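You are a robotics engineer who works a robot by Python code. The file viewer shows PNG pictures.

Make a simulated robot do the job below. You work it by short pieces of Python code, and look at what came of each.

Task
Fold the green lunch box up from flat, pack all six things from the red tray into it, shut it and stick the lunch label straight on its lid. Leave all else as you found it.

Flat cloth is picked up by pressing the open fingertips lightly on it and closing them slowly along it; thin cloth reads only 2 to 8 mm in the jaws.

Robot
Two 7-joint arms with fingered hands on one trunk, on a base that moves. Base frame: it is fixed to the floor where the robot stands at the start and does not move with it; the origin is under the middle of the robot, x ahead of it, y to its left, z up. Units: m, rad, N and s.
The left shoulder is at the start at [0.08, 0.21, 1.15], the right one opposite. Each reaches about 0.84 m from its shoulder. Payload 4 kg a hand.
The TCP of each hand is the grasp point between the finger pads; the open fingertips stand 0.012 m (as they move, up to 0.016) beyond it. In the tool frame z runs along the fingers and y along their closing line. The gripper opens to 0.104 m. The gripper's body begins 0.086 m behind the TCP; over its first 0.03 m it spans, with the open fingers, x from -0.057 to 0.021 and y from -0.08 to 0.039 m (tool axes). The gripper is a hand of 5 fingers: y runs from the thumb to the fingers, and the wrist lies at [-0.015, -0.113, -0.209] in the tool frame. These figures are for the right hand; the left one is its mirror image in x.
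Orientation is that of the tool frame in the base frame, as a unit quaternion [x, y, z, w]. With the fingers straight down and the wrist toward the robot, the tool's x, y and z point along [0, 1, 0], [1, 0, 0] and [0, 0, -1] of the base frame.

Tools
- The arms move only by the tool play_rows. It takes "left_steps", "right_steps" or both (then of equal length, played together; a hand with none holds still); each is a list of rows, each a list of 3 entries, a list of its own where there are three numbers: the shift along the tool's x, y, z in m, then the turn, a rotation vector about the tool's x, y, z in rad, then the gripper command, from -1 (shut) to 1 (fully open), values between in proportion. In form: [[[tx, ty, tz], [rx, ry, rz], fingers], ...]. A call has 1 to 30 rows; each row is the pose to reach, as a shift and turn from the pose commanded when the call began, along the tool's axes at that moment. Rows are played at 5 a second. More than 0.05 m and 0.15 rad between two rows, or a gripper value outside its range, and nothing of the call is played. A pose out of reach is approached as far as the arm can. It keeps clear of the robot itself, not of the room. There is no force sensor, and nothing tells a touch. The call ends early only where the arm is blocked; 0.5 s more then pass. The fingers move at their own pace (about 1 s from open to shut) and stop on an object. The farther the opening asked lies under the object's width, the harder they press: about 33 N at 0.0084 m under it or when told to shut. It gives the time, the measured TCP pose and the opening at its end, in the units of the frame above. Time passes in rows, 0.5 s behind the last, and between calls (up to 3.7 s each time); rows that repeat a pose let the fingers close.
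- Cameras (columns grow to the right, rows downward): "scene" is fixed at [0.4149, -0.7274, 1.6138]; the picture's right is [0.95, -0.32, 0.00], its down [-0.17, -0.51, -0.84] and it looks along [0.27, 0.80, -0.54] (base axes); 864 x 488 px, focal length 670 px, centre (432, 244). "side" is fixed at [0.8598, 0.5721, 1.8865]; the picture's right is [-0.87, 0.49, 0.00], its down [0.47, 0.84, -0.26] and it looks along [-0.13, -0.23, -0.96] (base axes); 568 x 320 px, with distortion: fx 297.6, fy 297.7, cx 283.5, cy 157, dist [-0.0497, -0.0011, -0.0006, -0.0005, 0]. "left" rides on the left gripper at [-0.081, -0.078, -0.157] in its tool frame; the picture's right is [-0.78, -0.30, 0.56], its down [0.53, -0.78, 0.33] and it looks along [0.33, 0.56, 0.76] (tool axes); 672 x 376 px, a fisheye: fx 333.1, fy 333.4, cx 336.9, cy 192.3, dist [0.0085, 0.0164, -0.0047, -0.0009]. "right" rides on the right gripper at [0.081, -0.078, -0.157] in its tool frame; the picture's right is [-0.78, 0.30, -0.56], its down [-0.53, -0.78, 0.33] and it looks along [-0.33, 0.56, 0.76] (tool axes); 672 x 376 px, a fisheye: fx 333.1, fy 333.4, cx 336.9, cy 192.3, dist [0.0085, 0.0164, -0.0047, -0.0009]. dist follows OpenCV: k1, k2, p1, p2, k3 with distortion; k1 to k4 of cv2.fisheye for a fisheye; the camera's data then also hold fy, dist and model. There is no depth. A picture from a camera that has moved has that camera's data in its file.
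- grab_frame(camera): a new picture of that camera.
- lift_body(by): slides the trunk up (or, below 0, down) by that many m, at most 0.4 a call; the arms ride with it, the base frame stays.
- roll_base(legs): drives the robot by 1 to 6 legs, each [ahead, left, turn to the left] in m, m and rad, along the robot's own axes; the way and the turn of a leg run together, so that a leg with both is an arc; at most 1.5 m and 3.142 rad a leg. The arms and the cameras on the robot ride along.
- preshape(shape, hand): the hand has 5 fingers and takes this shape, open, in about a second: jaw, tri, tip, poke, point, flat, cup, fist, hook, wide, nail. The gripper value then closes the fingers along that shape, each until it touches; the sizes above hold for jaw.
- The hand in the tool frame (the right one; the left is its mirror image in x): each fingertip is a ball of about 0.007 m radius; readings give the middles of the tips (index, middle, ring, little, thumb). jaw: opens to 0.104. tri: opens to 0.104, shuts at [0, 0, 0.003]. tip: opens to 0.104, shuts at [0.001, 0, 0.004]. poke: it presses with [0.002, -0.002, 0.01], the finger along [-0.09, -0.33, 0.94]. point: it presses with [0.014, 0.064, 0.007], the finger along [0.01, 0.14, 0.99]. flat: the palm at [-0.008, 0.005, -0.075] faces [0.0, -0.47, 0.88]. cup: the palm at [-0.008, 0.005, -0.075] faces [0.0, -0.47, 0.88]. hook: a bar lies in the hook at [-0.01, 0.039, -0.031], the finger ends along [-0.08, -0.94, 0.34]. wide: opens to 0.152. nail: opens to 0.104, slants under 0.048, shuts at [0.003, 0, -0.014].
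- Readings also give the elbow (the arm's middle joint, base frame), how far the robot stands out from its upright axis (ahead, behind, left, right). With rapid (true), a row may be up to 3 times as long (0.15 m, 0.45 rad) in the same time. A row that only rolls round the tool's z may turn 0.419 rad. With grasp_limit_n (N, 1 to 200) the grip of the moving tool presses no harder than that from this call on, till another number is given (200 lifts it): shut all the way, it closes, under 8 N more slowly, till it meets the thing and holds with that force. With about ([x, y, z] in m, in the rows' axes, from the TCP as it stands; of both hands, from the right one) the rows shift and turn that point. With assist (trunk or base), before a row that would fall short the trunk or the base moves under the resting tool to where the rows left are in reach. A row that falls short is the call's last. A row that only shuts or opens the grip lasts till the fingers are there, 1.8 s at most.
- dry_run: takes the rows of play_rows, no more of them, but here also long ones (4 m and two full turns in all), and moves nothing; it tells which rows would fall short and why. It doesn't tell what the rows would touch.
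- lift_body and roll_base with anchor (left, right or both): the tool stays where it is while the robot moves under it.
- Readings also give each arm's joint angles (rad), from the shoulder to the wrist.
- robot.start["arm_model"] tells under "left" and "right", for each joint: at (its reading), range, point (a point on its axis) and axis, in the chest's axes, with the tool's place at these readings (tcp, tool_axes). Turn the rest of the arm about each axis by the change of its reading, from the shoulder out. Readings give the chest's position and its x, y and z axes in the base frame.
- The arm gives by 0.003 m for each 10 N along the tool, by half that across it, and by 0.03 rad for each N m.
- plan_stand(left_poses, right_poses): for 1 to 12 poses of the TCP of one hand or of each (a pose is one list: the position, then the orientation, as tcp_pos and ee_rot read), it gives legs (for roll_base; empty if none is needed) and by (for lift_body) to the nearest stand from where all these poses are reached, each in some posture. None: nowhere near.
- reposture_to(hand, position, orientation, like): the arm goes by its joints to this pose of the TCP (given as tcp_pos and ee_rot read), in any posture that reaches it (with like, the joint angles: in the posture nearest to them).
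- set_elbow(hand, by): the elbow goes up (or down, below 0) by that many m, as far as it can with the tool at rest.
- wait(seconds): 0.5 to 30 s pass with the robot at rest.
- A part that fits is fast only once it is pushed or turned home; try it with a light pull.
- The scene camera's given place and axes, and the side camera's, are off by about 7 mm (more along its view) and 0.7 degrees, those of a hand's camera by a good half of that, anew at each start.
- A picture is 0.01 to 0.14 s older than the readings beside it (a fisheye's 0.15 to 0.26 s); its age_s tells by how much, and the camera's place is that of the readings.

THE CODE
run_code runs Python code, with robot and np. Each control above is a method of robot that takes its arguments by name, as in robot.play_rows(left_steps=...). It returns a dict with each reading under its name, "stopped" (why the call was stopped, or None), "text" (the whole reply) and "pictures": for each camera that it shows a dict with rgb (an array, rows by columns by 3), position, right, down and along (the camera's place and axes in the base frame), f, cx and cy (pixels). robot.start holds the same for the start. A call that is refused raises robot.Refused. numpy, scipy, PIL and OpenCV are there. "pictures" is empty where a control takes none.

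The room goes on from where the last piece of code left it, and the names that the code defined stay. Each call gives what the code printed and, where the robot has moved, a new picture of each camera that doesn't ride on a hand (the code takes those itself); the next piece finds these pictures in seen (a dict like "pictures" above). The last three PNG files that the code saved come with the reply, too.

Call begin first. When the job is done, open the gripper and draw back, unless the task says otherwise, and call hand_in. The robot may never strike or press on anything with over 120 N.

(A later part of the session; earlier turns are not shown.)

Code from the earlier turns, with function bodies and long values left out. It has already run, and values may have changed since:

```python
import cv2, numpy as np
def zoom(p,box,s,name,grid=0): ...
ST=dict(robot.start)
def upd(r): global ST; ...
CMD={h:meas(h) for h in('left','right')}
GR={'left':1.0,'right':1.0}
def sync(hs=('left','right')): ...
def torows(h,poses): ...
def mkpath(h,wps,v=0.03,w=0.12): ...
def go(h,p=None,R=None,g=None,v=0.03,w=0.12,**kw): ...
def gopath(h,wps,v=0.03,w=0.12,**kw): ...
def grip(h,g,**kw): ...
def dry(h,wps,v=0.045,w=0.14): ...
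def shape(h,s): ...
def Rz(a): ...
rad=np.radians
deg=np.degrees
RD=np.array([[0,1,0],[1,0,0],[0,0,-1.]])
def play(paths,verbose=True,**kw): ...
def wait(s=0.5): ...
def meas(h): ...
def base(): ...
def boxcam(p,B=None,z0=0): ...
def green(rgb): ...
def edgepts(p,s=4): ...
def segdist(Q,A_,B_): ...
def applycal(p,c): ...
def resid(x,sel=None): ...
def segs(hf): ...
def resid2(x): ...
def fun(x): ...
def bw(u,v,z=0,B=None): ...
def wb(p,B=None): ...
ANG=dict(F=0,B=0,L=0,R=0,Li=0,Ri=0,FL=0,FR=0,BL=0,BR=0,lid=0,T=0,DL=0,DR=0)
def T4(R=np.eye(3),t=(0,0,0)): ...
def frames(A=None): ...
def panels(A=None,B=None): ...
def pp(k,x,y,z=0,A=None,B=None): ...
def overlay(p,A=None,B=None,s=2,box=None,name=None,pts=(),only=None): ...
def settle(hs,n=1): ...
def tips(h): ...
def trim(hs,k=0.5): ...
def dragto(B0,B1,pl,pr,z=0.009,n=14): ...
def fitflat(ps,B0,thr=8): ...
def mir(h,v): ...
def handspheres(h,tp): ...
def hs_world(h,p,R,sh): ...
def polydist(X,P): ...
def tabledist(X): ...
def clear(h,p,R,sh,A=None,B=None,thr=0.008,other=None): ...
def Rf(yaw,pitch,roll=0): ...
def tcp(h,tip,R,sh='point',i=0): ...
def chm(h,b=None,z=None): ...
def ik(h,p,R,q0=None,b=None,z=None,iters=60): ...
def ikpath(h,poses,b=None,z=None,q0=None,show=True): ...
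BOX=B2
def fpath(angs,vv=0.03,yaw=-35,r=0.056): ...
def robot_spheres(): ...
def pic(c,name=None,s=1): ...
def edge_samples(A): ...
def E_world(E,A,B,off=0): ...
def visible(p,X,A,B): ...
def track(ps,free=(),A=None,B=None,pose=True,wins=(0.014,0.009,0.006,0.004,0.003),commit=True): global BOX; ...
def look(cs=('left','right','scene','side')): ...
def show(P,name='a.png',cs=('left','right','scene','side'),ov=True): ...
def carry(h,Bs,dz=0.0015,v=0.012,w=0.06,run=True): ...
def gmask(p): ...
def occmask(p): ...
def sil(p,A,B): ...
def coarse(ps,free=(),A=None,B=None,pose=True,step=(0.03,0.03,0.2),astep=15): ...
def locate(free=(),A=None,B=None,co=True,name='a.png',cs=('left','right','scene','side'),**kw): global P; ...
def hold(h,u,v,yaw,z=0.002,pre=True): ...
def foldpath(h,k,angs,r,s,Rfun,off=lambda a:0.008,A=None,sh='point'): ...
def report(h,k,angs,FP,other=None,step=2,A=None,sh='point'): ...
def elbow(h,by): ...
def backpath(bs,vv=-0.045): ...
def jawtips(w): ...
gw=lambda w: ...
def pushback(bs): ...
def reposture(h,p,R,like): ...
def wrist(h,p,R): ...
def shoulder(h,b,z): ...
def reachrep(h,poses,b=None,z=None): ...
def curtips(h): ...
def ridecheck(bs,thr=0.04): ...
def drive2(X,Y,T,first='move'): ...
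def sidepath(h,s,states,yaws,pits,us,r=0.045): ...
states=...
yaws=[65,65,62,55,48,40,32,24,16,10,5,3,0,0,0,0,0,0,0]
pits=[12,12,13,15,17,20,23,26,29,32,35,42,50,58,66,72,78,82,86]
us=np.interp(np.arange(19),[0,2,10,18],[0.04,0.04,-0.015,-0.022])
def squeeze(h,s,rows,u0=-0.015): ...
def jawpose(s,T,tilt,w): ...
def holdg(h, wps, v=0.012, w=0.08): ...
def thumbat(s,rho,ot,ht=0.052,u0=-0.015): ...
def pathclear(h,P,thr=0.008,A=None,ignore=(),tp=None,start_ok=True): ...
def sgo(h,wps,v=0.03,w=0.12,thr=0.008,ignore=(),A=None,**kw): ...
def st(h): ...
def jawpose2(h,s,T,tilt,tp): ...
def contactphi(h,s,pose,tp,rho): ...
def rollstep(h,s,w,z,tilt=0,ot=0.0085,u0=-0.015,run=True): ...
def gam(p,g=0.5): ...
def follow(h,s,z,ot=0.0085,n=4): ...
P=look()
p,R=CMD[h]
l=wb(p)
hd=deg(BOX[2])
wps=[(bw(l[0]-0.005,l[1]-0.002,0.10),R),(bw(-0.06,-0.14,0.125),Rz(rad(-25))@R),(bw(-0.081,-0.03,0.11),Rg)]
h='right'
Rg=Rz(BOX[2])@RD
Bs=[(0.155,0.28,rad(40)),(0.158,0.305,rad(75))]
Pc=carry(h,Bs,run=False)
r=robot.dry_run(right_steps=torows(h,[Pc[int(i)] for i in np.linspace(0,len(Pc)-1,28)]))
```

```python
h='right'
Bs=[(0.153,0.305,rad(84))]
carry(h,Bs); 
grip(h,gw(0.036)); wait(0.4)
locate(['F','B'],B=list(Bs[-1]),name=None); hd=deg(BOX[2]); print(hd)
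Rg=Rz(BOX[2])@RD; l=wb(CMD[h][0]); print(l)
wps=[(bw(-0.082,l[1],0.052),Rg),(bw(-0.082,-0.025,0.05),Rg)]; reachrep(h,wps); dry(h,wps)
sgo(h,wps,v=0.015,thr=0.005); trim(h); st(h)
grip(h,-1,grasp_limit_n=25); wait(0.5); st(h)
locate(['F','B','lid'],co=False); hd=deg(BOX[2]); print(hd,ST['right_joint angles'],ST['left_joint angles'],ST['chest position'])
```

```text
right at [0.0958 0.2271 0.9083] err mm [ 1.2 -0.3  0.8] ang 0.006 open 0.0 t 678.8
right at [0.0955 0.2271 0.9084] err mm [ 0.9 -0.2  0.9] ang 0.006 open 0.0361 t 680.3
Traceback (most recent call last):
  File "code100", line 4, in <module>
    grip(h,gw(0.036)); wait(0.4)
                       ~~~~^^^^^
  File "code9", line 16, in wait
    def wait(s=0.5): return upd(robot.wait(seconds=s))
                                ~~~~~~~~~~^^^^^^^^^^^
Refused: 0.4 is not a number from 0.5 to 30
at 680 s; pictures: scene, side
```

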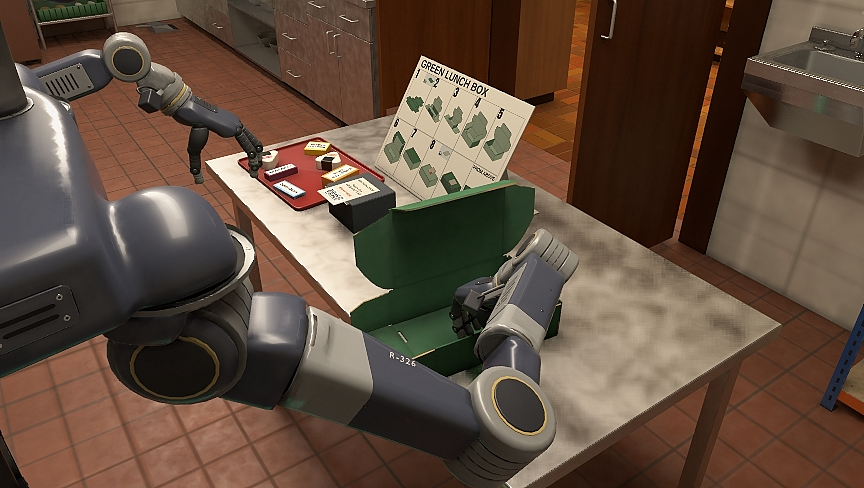

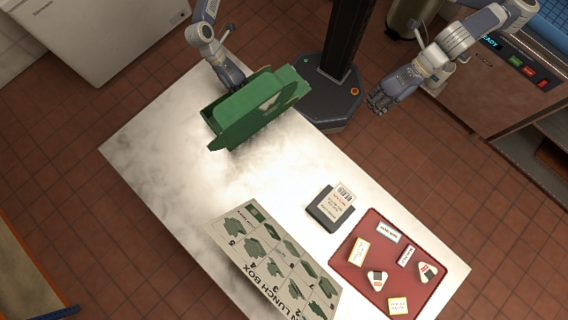

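```python
locate(['F','B'],B=list(Bs[-1]),name=None); hd=deg(BOX[2]); print(hd)
Rg=Rz(BOX[2])@RD; l=wb(CMD[h][0]); print(l)
wps=[(bw(-0.082,l[1],0.052),Rg),(bw(-0.082,-0.025,0.05),Rg)]; reachrep(h,wps); r=dry(h,wps); assert 'every row is in reach' in r['text']
sgo(h,wps,v=0.015,thr=0.005); trim(h); st(h)
grip(h,-1,grasp_limit_n=25); wait(0.5); st(h)
locate(['F','B','lid'],co=False); hd=deg(BOX[2]); print(hd,ST['right_joint angles'],ST['left_joint angles'],ST['chest position'])
```

```text
coarse [ 0.151  0.298  1.46  97.275 85.536]
BOX [0.1522 0.304  1.462 ] {'F': 87.8, 'B': 87.2} res 0.43 [158, 189, 125, 362]
83.76543411164573
[-0.0825  0.0489  0.055 ]
right shoulder-wrist 0.48..0.55 wrist ahead 0.53..0.60 left -0.24..-0.22 z 1.11..1.11
every row is in reach
right fingertips at the last pose, as now bent (base frame): [[0.797, 0.066, 0.899], [0.813, 0.069, 0.899], [0.829, 0.072, 0.903], [0.844, 0.076, 0.915], [0.811, 0.017, 0.9]]
right at [0.1672 0.2207 0.9047] err mm [-0.9  1.   2.2] ang 0.004 open 0.0366 t 682.7
  open 0.0366 tips [[-0.056, -0.02, 0.047], [-0.056, -0.037, 0.047], [-0.056, -0.053, 0.05], [-0.054, -0.067, 0.062], [-0.107, -0.026, 0.048]] err [0.3 0.5 0.8]
right at [0.1683 0.2203 0.9033] err mm [0.2 0.6 0.8] ang 0.004 open 0.0 t 685.6
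  open 0.0 tips [[-0.078, -0.017, 0.047], [-0.078, -0.034, 0.048], [-0.081, -0.053, 0.051], [-0.079, -0.068, 0.063], [-0.09, -0.024, 0.049]] err [-0.   0.6  0.8]
BOX [0.1574 0.3015 1.3954] {'F': 87.5, 'B': 85.7, 'lid': 2.4} res 0.28 [160, 168, 128, 375]
79.95041812698783 [0.449, 1.15, -1.258, 0.773, 1.649, -1.169, -1.176] [1.723, 1.492, -1.337, 2.03, 1.693, -1.171, -0.148] [0.1931, -0.0952, 1.2609]
at 687 s; pictures: scene, side, a.png
```

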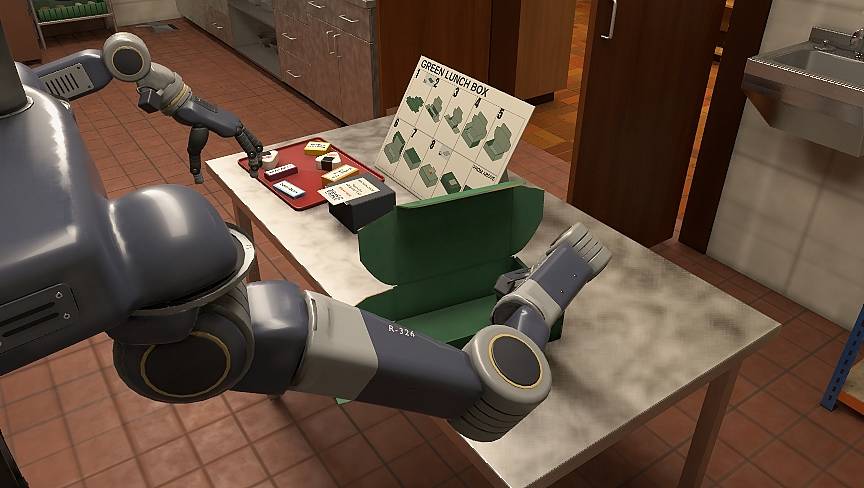

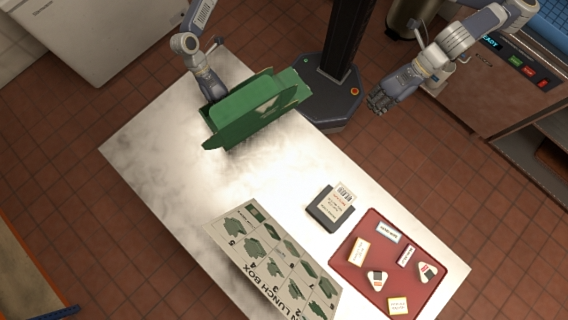

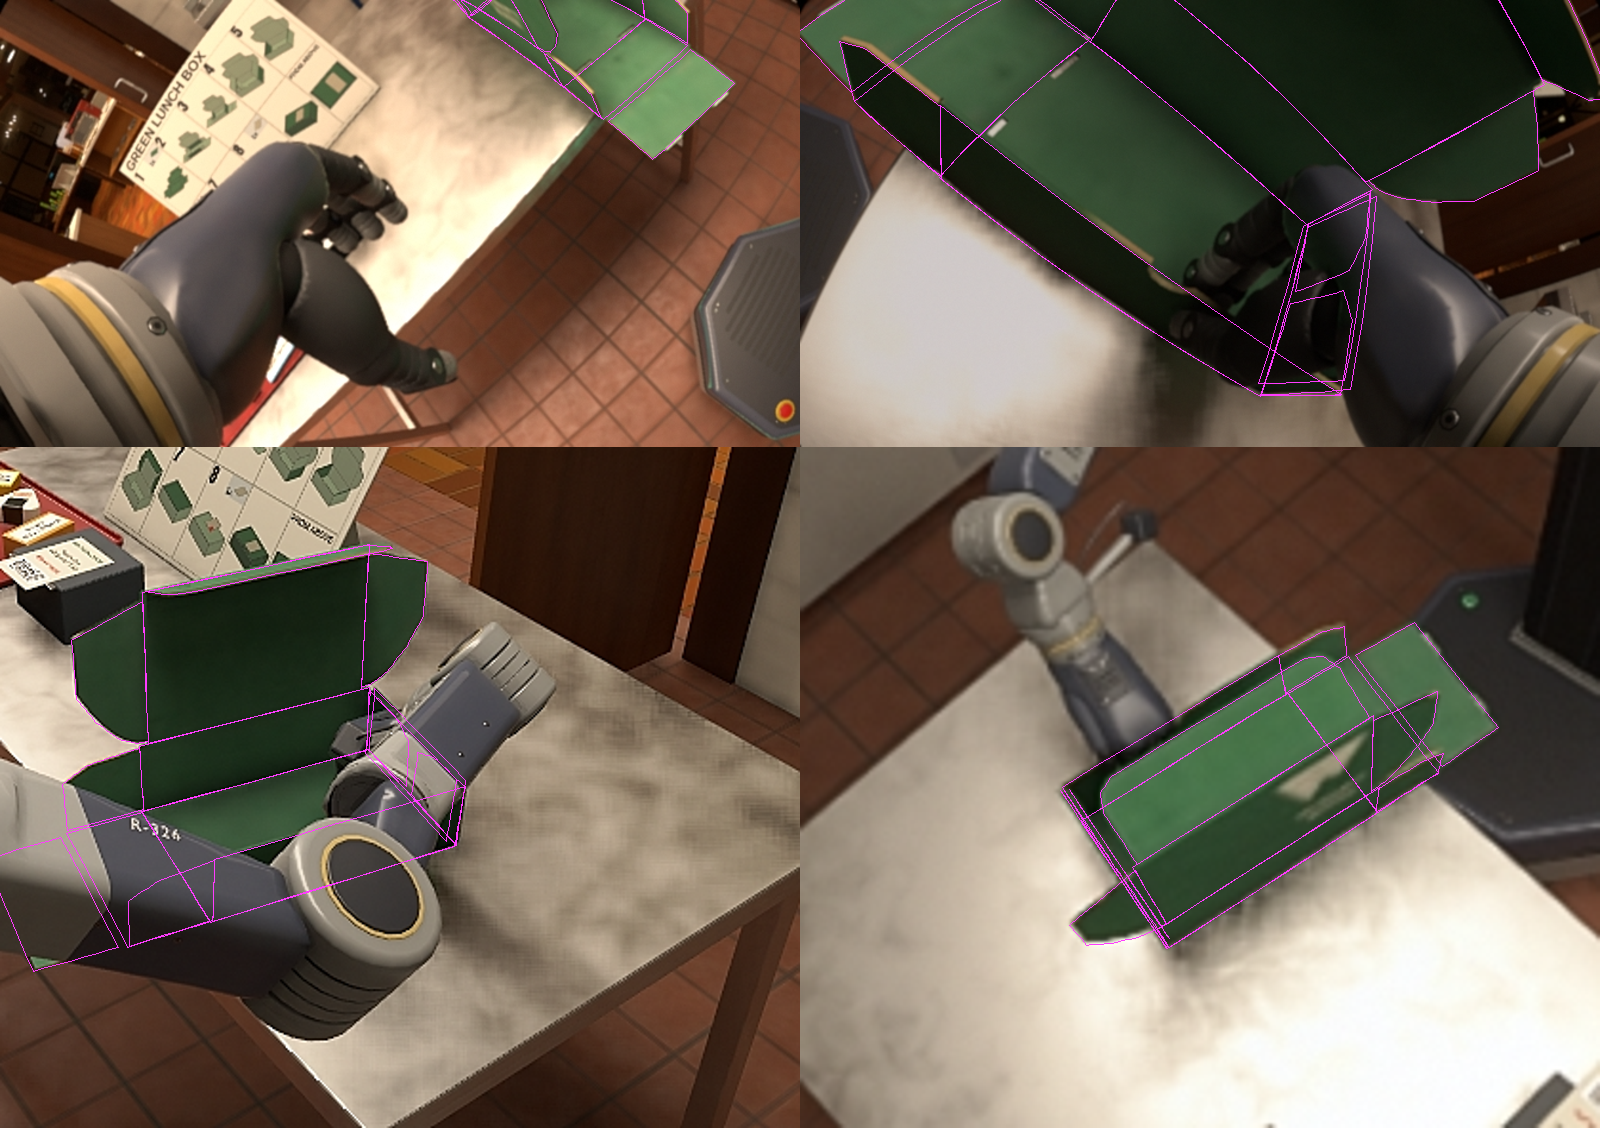

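```python
h='right'; grip(h,gw(0.036),grasp_limit_n=200); wait(0.5)
locate(['F','B','lid'],co=False,name=None); hd=deg(BOX[2]); print(hd)
Rh=Rz(rad(hd-8))@RD; l=wb(CMD[h][0])
wps=[(bw(l[0],l[1],0.098),CMD[h][1],GR[h]),(bw(-0.04,-0.028,0.098),Rh,gw(0.075)),(bw(-0.006,-0.028,0.095),Rh,gw(0.075)),(bw(-0.006,-0.028,0.03),Rh,gw(0.075))]
reachrep(h,wps); r=dry(h,wps); assert 'every row is in reach' in r['text']
sgo(h,wps,v=0.025,thr=0.005); trim(h); st(h)
hold(h,-0.006,-0.028,hd-8,z=-0.001,pre=False)
locate(['F','B','lid'],co=False); hd=deg(BOX[2]); print(hd,ST['right_joint angles'])
```

```text
right at [0.1683 0.2203 0.9033] err mm [0.2 0.6 0.8] ang 0.003 open 0.0355 t 688.1
BOX [0.158  0.3016 1.3923] {'F': 87.5, 'B': 85.6, 'lid': 2.6} res 0.28 [162, 168, 124, 374]
79.77177558405066
right shoulder-wrist 0.53..0.56 wrist ahead 0.60..0.61 left -0.24..-0.17 z 1.09..1.16
every row is in reach
right fingertips at the last pose, as now bent (base frame): [[0.798, 0.141, 0.879], [0.815, 0.14, 0.879], [0.832, 0.139, 0.882], [0.847, 0.141, 0.895], [0.802, 0.089, 0.879]]
right at [0.1841 0.2913 0.883 ] err mm [-0.4  0.6  0.5] ang 0.002 open 0.0748 t 692.0
  open 0.0748 tips [[0.038, -0.029, 0.026], [0.037, -0.046, 0.026], [0.034, -0.064, 0.03], [0.033, -0.078, 0.044], [-0.051, -0.023, 0.026]] err [ 1.4 -0.4 -0.1]
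right at [0.1876 0.2929 0.8635] err mm [ 3.1  2.2 12. ] ang 0.01 open 0.0739 t 694.3
  tips [[0.041, -0.031, 0.007], [0.036, -0.047, 0.008], [0.037, -0.065, 0.012], [0.036, -0.078, 0.025], [-0.049, -0.024, 0.008]]
BOX [0.1584 0.3022 1.3913] {'F': 86.8, 'B': 85.3, 'lid': 3.2} res 0.31 [161, 89, 125, 372]
79.7175392696062 [0.227, 1.121, -1.26, 0.588, 1.618, -0.923, -0.993]
at 695 s; pictures: scene, side, a.png
```

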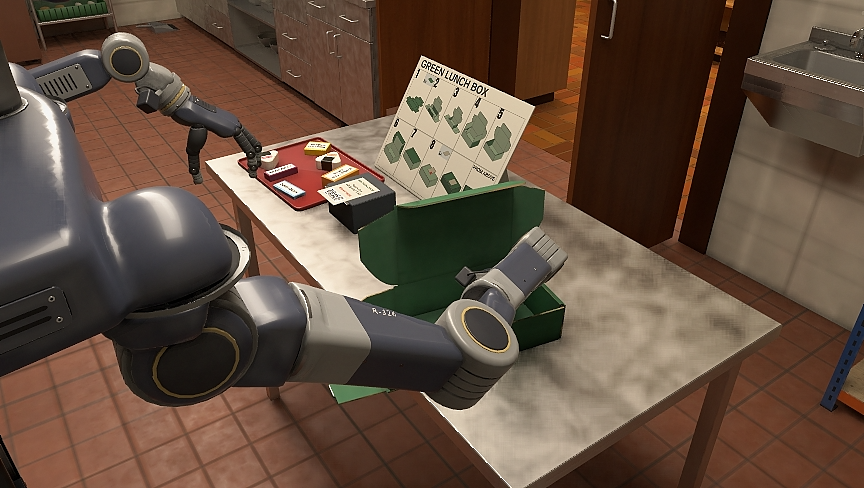

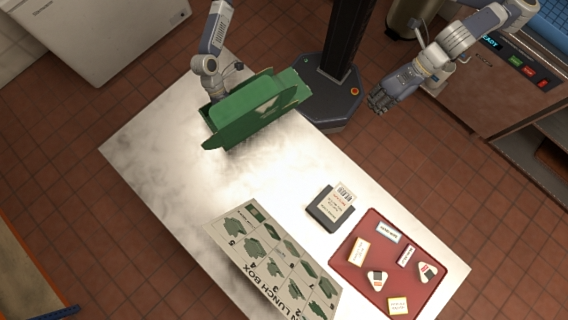

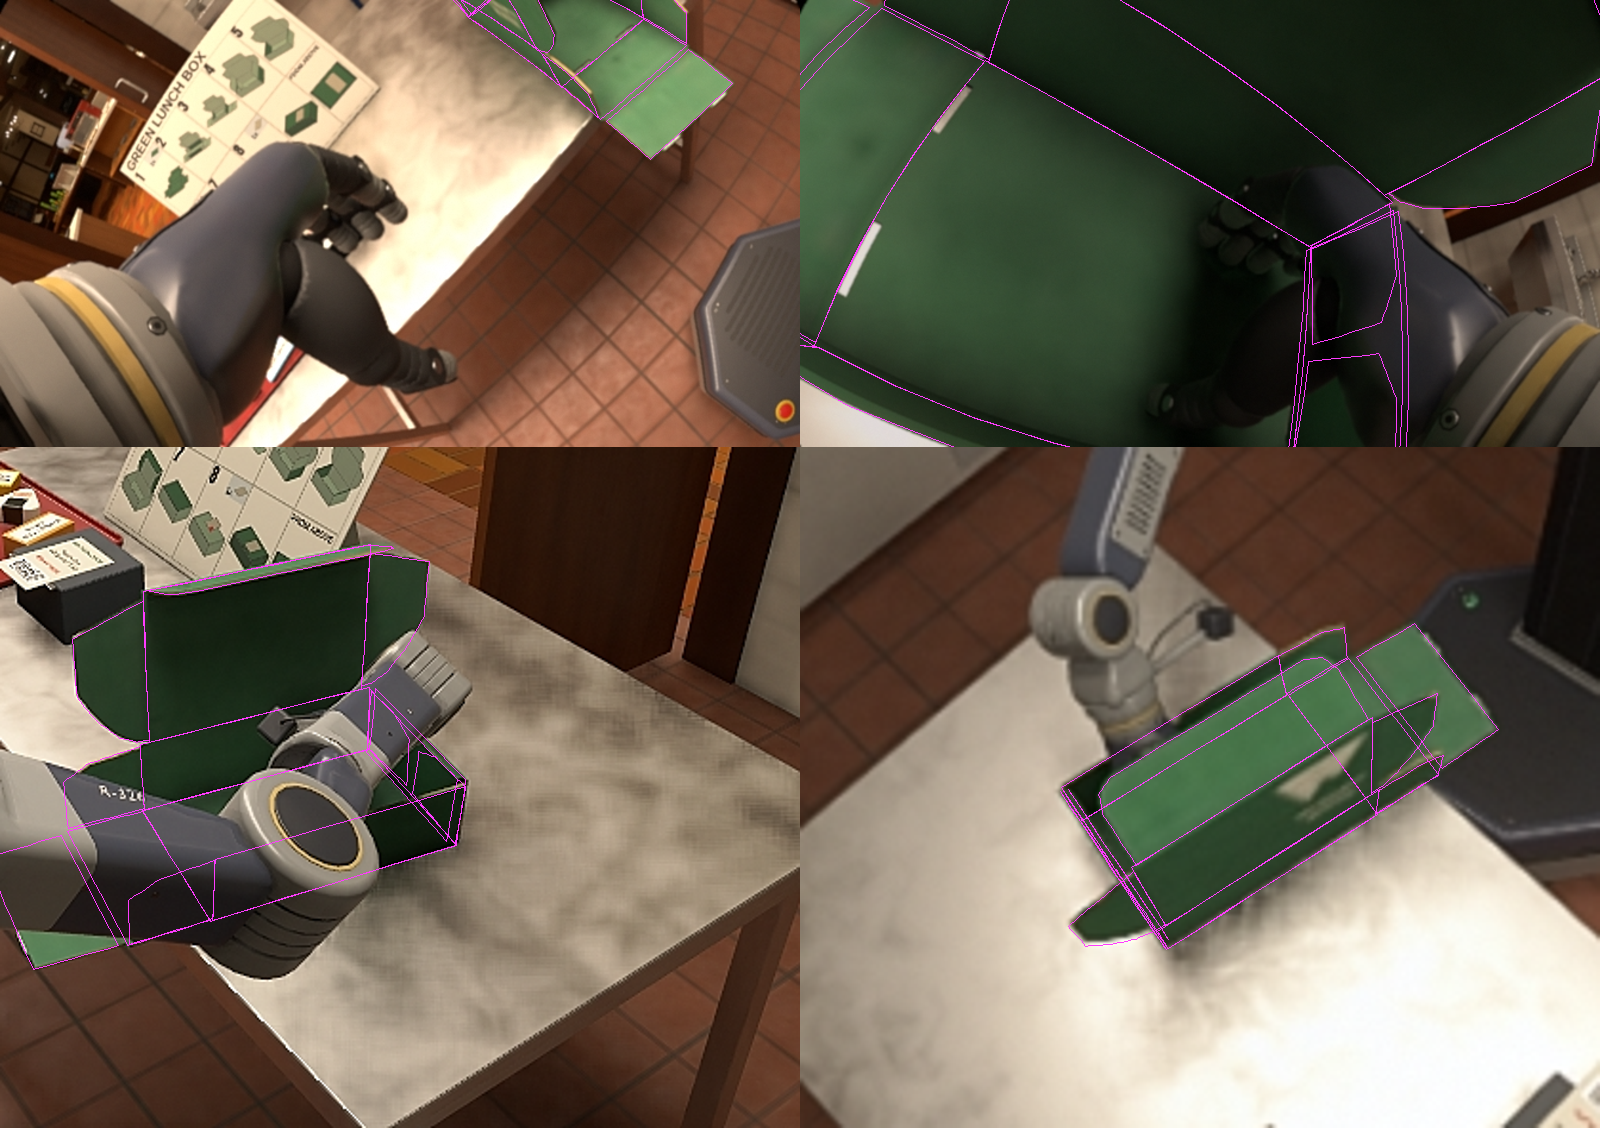

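```python
print(states,yaws,pits,us)
h='left'; shape(h,'point')
angs=list(range(0,117,8))+[117]
RB=lambda a:Rf(hd-90-np.interp(a,[0,60,120],[40,20,-5]),np.interp(a,[0,120],[45,36]))
PB=foldpath(h,'BL',angs,0.060,-0.044,RB,off=lambda a:0.0085)
O=lambda:('right',*CMD['right'],curtips('right'))
for a,(p,R) in zip(angs,PB): print(a,np.round(wb(p),3),clear(h,p,R,'point',{'BL':a},other=O()))
reachrep(h,PB)
RF=lambda a:Rf(hd-90-np.interp(a,[0,60,120],[-8,5,12]),48)
PF=foldpath(h,'FL',angs,0.060,0.040,RF,off=lambda a:0.0085)
for a,(p,R) in zip(angs,PF): print(a,np.round(wb(p),3),clear(h,p,R,'point',{'FL':a,'BL':85},other=O()))
reachrep(h,PF)
print(wb(pp('BL',0.06,-0.044,-0.008)),wb(pp('FL',0.06,0.04,-0.008)),meas(h)[0])
```

```text
[(0, 0), (4, 10), (10, 20), (20, 22), (30, 22), (40, 22), (50, 22), (60, 22), (70, 22), (80, 22), (90, 22), (90, 35), (90, 50), (90, 65), (90, 80), (90, 92), (90, 104), (89, 115), (88, 125)] [65, 65, 62, 55, 48, 40, 32, 24, 16, 10, 5, 3, 0, 0, 0, 0, 0, 0, 0] [12, 12, 13, 15, 17, 20, 23, 26, 29, 32, 35, 42, 50, 58, 66, 72, 78, 82, 86] [ 0.04    0.04    0.04    0.0331  0.0263  0.0194  0.0125  0.0056 -0.0013 -0.0081 -0.015  -0.0159 -0.0168 -0.0176 -0.0185 -0.0194 -0.0202 -0.0211 -0.022 ]
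left point [[-0.0142, 0.0654, -0.0024], [0.0095, -0.0069, -0.0535], [0.0251, -0.0113, -0.0579], [0.0376, -0.0103, -0.0618], [-0.0176, 0.0341, -0.0277]] 0.0002
0 [0.142 0.218 0.025] BL:f0t 0
8 [0.132 0.22  0.025] BL:f0t 0
16 [0.121 0.222 0.025] BL:f0t 0
24 [0.111 0.222 0.025] BL:f0t 1
32 [0.101 0.221 0.025] BL:f0t 1
40 [0.091 0.218 0.025] BL:f0t 1
48 [0.082 0.215 0.025] BL:f0t 0
56 [0.073 0.211 0.025] BL:f0t 0
64 [0.065 0.206 0.024] BL:f0t 1
72 [0.058 0.2   0.024] BL:f0t 0
80 [0.052 0.193 0.024] BL:f0t 0
88 [0.046 0.186 0.023] BL:f0t 0
96 [0.042 0.179 0.023] BL:f0t 0
104 [0.039 0.171 0.022] BL:f0t 0
112 [0.037 0.163 0.021] BL:f0t 0
117 [0.037 0.158 0.021] BL:f0t 1 | DL:palm 7
left shoulder-wrist 0.33..0.39 wrist ahead 0.30..0.39 left 0.10..0.31 z 1.01..1.04
0 [-0.085  0.243  0.024] FL:f0m -2
8 [-0.075  0.243  0.025] FL:f0m -2
16 [-0.065  0.243  0.025] FL:f0m -2
24 [-0.055  0.24   0.026] FL:f0m -2
32 [-0.045  0.237  0.026] FL:f0m -2
40 [-0.036  0.233  0.026] FL:f0m -2
48 [-0.027  0.227  0.027] FL:f0m -2
56 [-0.019  0.221  0.027] FL:f0m -1
64 [-0.012  0.214  0.027] FL:f0m -1
72 [-0.007  0.206  0.028] FL:f0m -1
80 [-0.003  0.198  0.028] FL:f0m -1
88 [0.    0.19  0.028] FL:f0m 0
96 [0.002 0.181 0.028] FL:f0m 0
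104 [0.003 0.172 0.028] FL:f0m 0
112 [0.002 0.163 0.028] FL:f0t 1
117 [0.001 0.158 0.028] FL:f0t 1
left shoulder-wrist 0.30..0.35 wrist ahead 0.21..0.34 left -0.00..0.10 z 1.05..1.06
[0.0916 0.18   0.0432] [-0.0902  0.18    0.0395] [-0.1334  0.6456  1.0963]
at 696 s; pictures: scene, side
```

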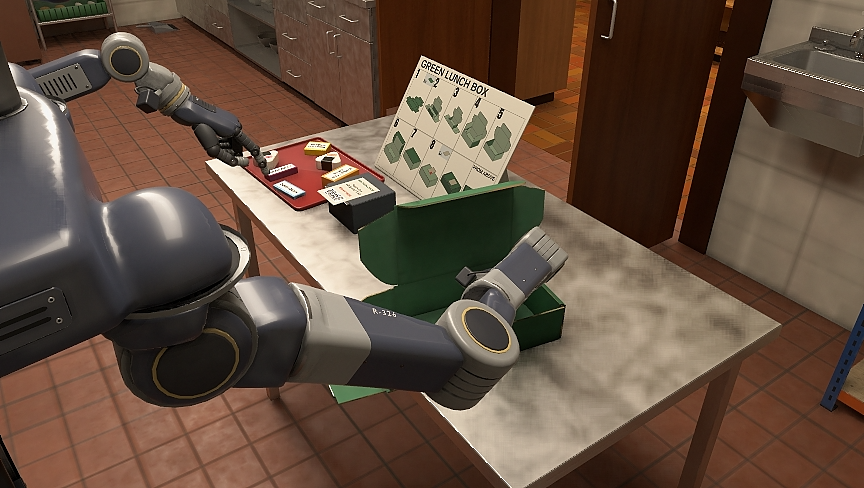

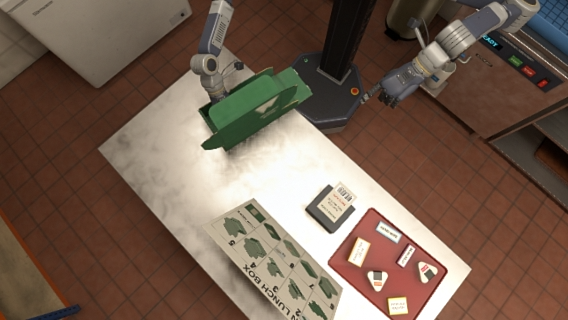

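```python
h='right'; go(h,bw(-0.006,-0.028,0.028),v=0.012)
r=upd(robot.roll_base(legs=[[-0.01,-0.09,0]],anchor='right')); print(r['stopped']); wait(0.5); sync(); print(base(),wb(meas(h)[0]),ST['right_joint angles'],meas('left')[0])
GR['right']=gw(0.075)
go(h,bw(-0.006,-0.028,0.028),Rz(rad(hd-8))@RD,v=0.012); trim(h)
hold(h,-0.006,-0.028,hd-8,z=-0.001,pre=False)
locate(['F','B','lid'],co=False,name=None); hd=deg(BOX[2])
h='left'
PB=foldpath(h,'BL',angs,0.060,-0.044,RB,off=lambda a:0.0085); PF=foldpath(h,'FL',angs,0.060,0.040,RF,off=lambda a:0.0085)
reachrep(h,PB); reachrep(h,PF); reachrep('right',[CMD['right']])
du=Rz(BOX[2])@np.array([1.,0,0]); dv=Rz(BOX[2])@np.array([0,1.,0]); UP=np.array([0,0,1.])
pre=(PB[0][0]+0.025*du,PB[0][1]); wps=[(pre[0]+0.03*du+0.03*dv+0.08*UP,pre[1]),pre]
reachrep(h,mkpath(h,wps)); dry(h,wps+PB)
sgo(h,wps,v=0.03); trim(h); st(h); print(ST['left_joint angles'])
locate(['F','B','lid'],co=False)
```

```text
right at [0.1875 0.2909 0.8796] err mm [ 2.6 -0.4 -0.9] ang 0.003 open 0.0764 t 697.6
None
[-0.4588  0.1616  0.1545] [-0.0062 -0.0311  0.0266] [-0.017, 1.189, -1.234, 0.442, 1.602, -0.885, -0.88] [-0.1269  0.5551  1.0961]
right at [0.1845 0.2908 0.8824] err mm [-0.4 -0.5  1.9] ang 0.003 open 0.0764 t 701.3
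right at [0.1859 0.2942 0.8632] err mm [ 1.   2.9 11.7] ang 0.008 open 0.0749 t 703.5
  tips [[0.041, -0.029, 0.007], [0.038, -0.045, 0.008], [0.038, -0.063, 0.012], [0.036, -0.076, 0.025], [-0.05, -0.021, 0.008]]
BOX [0.159  0.3025 1.3896] {'F': 87.8, 'B': 85.7, 'lid': 2.2} res 0.31 [229, 91, 127, 375]
left shoulder-wrist 0.34..0.43 wrist ahead 0.31..0.40 left 0.20..0.40 z 1.01..1.04
left shoulder-wrist 0.27..0.34 wrist ahead 0.22..0.35 left 0.09..0.20 z 1.05..1.05
right shoulder-wrist 0.59..0.59 wrist ahead 0.62..0.62 left -0.08..-0.08 z 1.06..1.06
left shoulder-wrist 0.30..0.45 wrist ahead 0.30..0.41 left 0.41..0.46 z 1.04..1.28
every row is in reach
left fingertips at the last pose, as now bent (base frame): [[0.672, 0.136, 0.898], [0.583, 0.144, 0.919], [0.575, 0.159, 0.924], [0.571, 0.171, 0.927], [0.634, 0.125, 0.909]]
left at [-0.0262  0.5071  0.8763] err mm [-1.2  1.6 -0.9] ang 0.003 open 0.0002 t 707.2
  open 0.0002 tips [[0.118, 0.181, 0.041], [0.188, 0.229, 0.075], [0.203, 0.222, 0.08], [0.214, 0.216, 0.084], [0.138, 0.212, 0.058]] err [ 0.2 -0.1 -2. ]
[1.363, 0.876, -1.539, 1.323, 1.808, -1.063, -1.351]
BOX [0.1593 0.3029 1.394 ] {'F': 87.3, 'B': 86.7, 'lid': 1.0} res 0.34 [214, 82, 126, 372]
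at 709 s; pictures: scene, side, a.png
```

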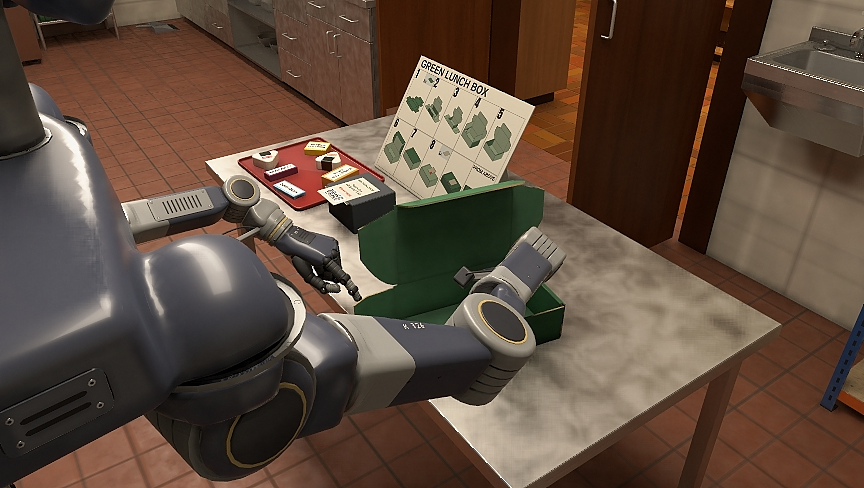

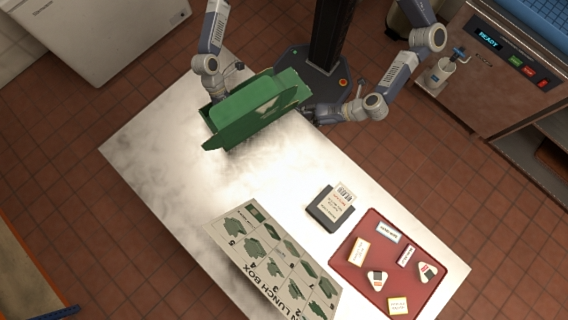

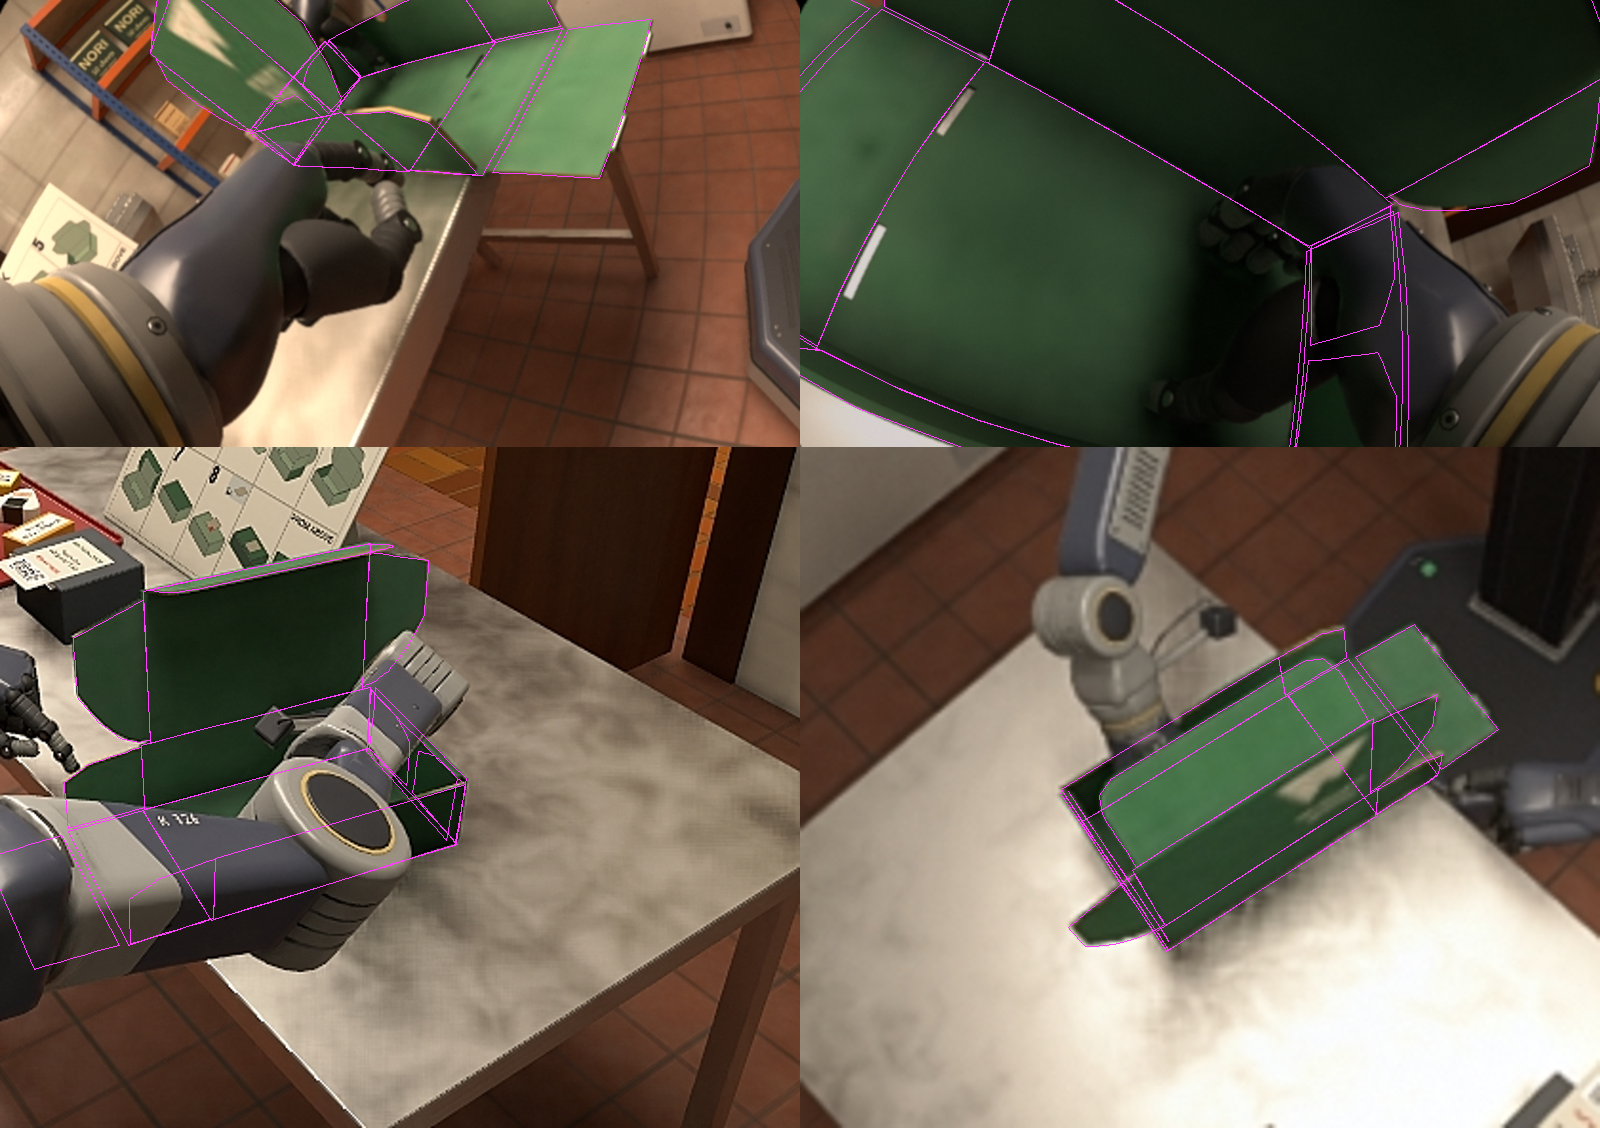

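```python
h='left'
PB=foldpath(h,'BL',angs,0.060,-0.044,RB,off=lambda a:0.0085)
gopath(h,PB[:8],v=0.012,w=0.1); locate(['BL'],A={'BL':angs[7]},co=False,name=None)
PB=foldpath(h,'BL',angs,0.060,-0.044,RB,off=lambda a:0.0085)
gopath(h,PB[8:],v=0.012,w=0.1); locate(['BL','B'],A={'BL':116},co=False,name='b.png'); st('right'); print(ST['left_joint angles'],ST['chest position'])
```

```text
left at [-0.0327  0.4109  0.8738] err mm [ 2.5 -0.4 -2.3] ang 0.005 open 0.0959 t 711.5
BOX [0.1594 0.303  1.3929] {'BL': 59.5} res 0.43 [259, 84, 125, 344]
left at [0.0117 0.3659 0.8699] err mm [ 1.8 -0.3 -2.2] ang 0.003 open 0.0002 t 714.1
BOX [0.1603 0.3045 1.393 ] {'BL': 118.4, 'B': 87.0} res 0.4 [227, 88, 124, 345]
  open 0.0759 tips [[0.037, -0.027, 0.008], [0.036, -0.044, 0.009], [0.033, -0.062, 0.013], [0.032, -0.075, 0.026], [-0.052, -0.02, 0.008]] err [ 0.7  1.4 12.7]
[1.88, 0.309, -2.201, 1.789, 0.106, -0.511, 0.159] [0.2206, -0.1836, 1.2618]
at 715 s; pictures: scene, side, b.png
```

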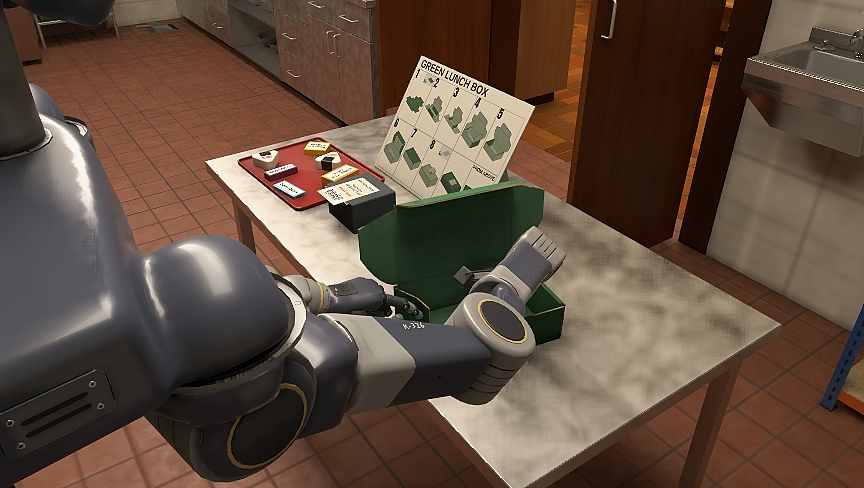

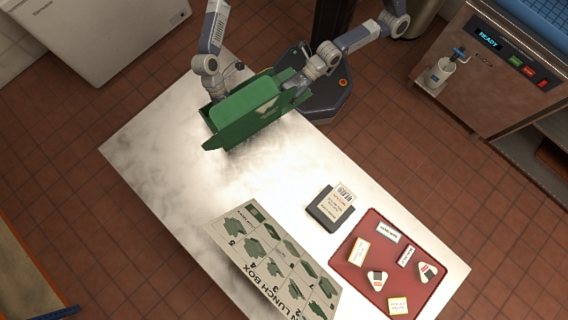

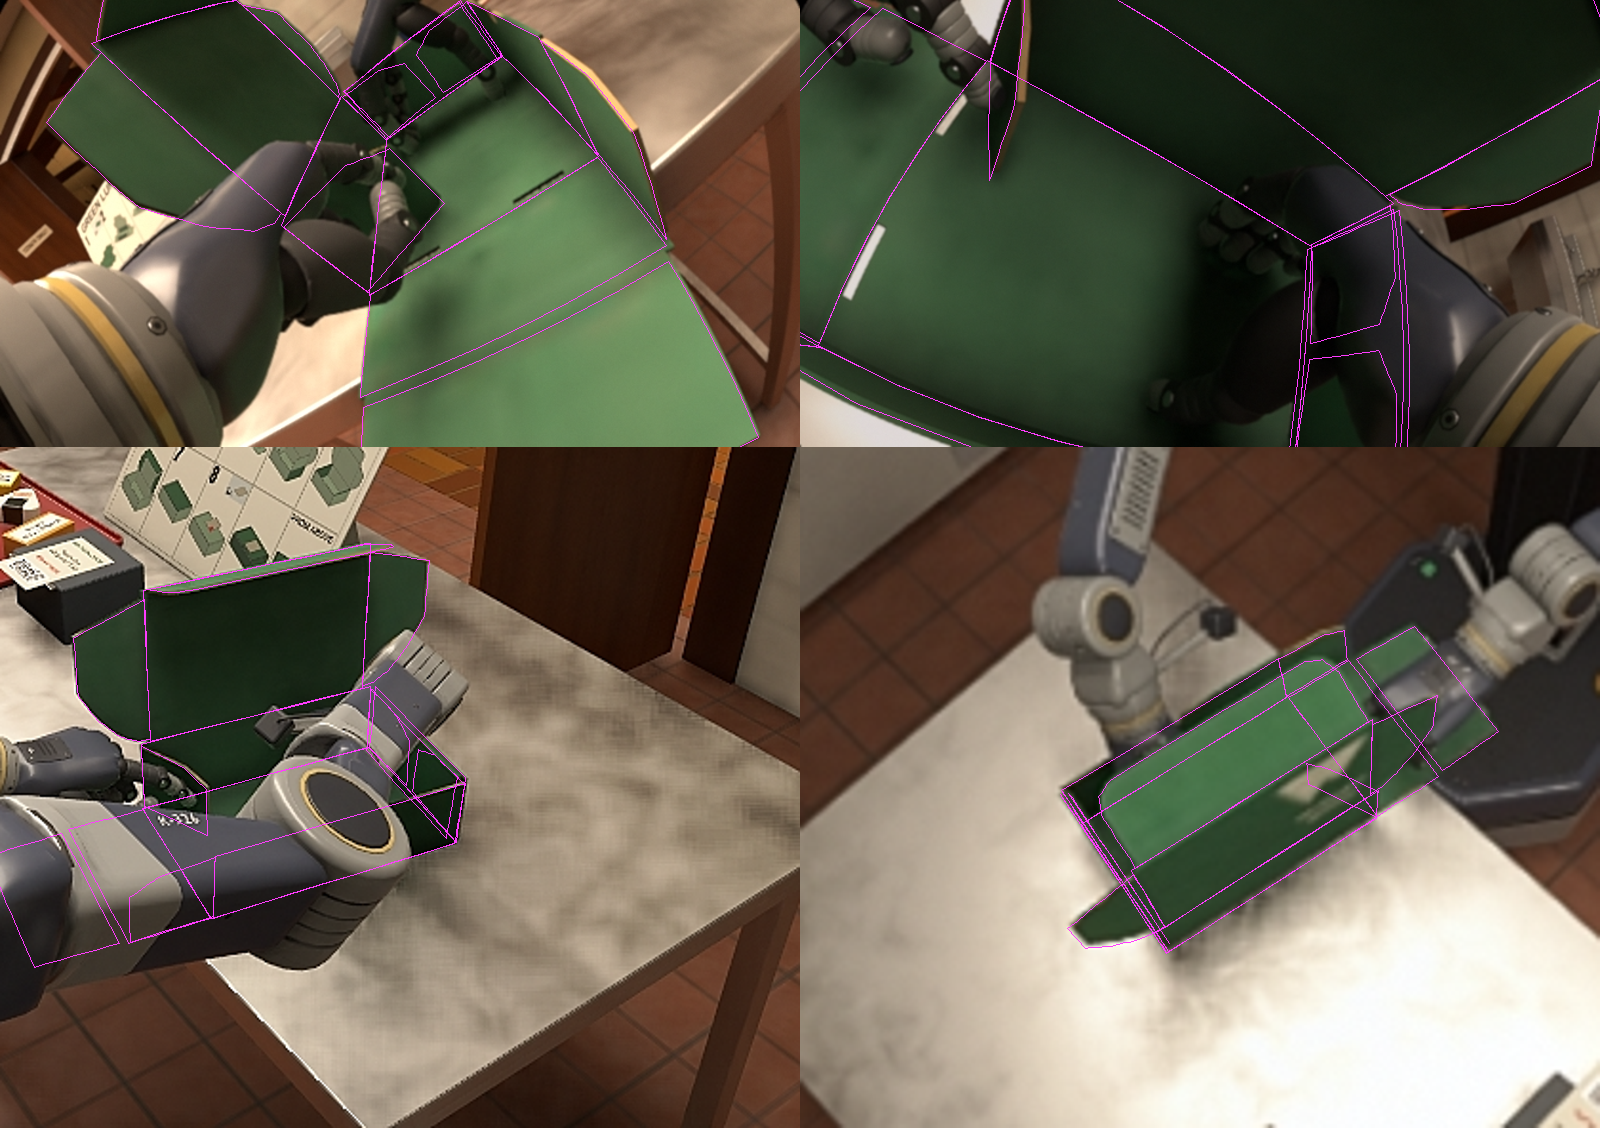

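```python
h='left'
gopath(h,[PB[-3],PB[-5]],v=0.015,w=0.1,verbose=False)
p,R=CMD[h]; ANG['BL']=86
sgo(h,[(p+0.03*dv,R),(p+0.05*dv+0.06*du+0.03*UP,Rz(rad(-12))@R)],v=0.02,thr=0.004); print(ST['left_joint angles'])
locate(['BL','B'],A={'BL':86},co=False,name='b.png')
for j in robot.start['arm_model']['left']['joints'] if 'joints' in robot.start['arm_model']['left'] else [robot.start['arm_model']['left']]: print(j)
SP,AA=sidepath(h,'L',states,yaws,[min(p_,71) for p_ in pits],us)
for b in [base(),np.array([-0.469,0.245,rad(10)]),np.array([-0.52,0.2,rad(10)]),np.array([-0.5,0.2,rad(15)])]:
    print(b); reachrep(h,PF,b); reachrep(h,SP,b); reachrep('right',[CMD['right'],(bw(-0.006,0.035,0),Rz(rad(hd-15))@RD)],b)
```

```text
left at [-0.0519  0.447   0.9036] err mm [ 2.2 -1.7 -0.9] ang 0.004 open 0.096 t 717.9
[1.368, 1.422, -2.318, 1.808, 0.89, 0.159, 0.257]
BOX [0.1595 0.3031 1.3924] {'BL': 81.2, 'B': 86.7} res 0.41 [280, 90, 125, 347]
{'at': [1.15768, 1.43955, -0.50196, 1.62525, 1.19834, -2.00992, 0.1405], 'range': [[-1.8675, 1.8675], [-1.15192, 2.16421], [-2.56563, 2.56563], [0.03491, 2.56563], [-2.86234, 2.86234], [-2.00713, 2.00713], [-3.00197, 3.00197]], 'point': [[0.0904, 0.1943, 0.0704], [0.0898, 0.1952, 0.0004], [0.1255, 0.277, -0.0106], [0.199, 0.47, -0.0536], [0.2358, 0.4377, 0.0313], [0.332, 0.4074, 0.2086], [0.3734, 0.4088, 0.1522]], 'axis': [[0.0085, -0.0129, 0.9999], [0.9158, -0.4015, -0.0129], [-0.3971, -0.9096, 0.1225], [0.7735, -0.4035, -0.4888], [-0.4717, 0.1486, -0.8691], [-0.1129, -0.9878, -0.1077], [-0.5909, -0.0204, 0.8065]], 'slides': [False, False, False, False, False, False, False], 'tcp': [0.4427, 0.3977, -0.0024], 'tool_axes': [[-0.0001, 0.9997, 0.0252], [0.9999, 0.0005, -0.0136], [-0.0136, 0.0252, -0.9996]], 'A': array([[ 0.0085, -0.0129,  0.9999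],
       [ 0.9158, -0.4015, -0.0129],
       [-0.3971, -0.9096,  0.1225],
       [ 0.7735, -0.4035, -0.4888],
       [-0.4717,  0.1486, -0.8691],
       [-0.1129, -0.9878, -0.1077],
       [-0.5909, -0.0204,  0.8065]]), 'P': array([[ 0.0904,  0.1943,  0.0704],
       [ 0.0898,  0.1952,  0.0004],
       [ 0.1255,  0.277 , -0.0106],
       [ 0.199 ,  0.47  , -0.0536],
       [ 0.2358,  0.4377,  0.0313],
       [ 0.332 ,  0.4074,  0.2086],
       [ 0.3734,  0.4088,  0.1522]]), 'T': array([[-0.0001,  0.9999, -0.0136],
       [ 0.9997,  0.0005,  0.0252],
       [ 0.0252, -0.0136, -0.9996]])}
[-0.4588  0.1616  0.1545]
left shoulder-wrist 0.27..0.34 wrist ahead 0.22..0.35 left 0.09..0.20 z 1.05..1.05
left shoulder-wrist 0.29..0.58 wrist ahead 0.29..0.43 left 0.12..0.44 z 0.84..1.17
right shoulder-wrist 0.53..0.59 wrist ahead 0.55..0.62 left -0.08..-0.05 z 1.06..1.06
[-0.469   0.245   0.1745]
left shoulder-wrist 0.31..0.36 wrist ahead 0.22..0.35 left 0.00..0.11 z 1.05..1.05
left shoulder-wrist 0.30..0.56 wrist ahead 0.29..0.43 left 0.03..0.35 z 0.84..1.17
right shoulder-wrist 0.51..0.57 wrist ahead 0.54..0.61 left -0.17..-0.15 z 1.06..1.06
[-0.52    0.2     0.1745]
left shoulder-wrist 0.33..0.40 wrist ahead 0.28..0.41 left 0.04..0.14 z 1.05..1.05
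left shoulder-wrist 0.33..0.60 wrist ahead 0.35..0.49 left 0.07..0.38 z 0.84..1.17
right shoulder-wrist 0.56..0.63 wrist ahead 0.60..0.67 left -0.14..-0.11 z 1.06..1.06
[-0.5     0.2     0.2618]
left shoulder-wrist 0.33..0.40 wrist ahead 0.26..0.40 left 0.02..0.11 z 1.05..1.05
left shoulder-wrist 0.33..0.60 wrist ahead 0.35..0.49 left 0.03..0.34 z 0.84..1.17
right shoulder-wrist 0.53..0.59 wrist ahead 0.57..0.64 left -0.19..-0.16 z 1.06..1.06
at 718 s; pictures: scene, side, b.png
```

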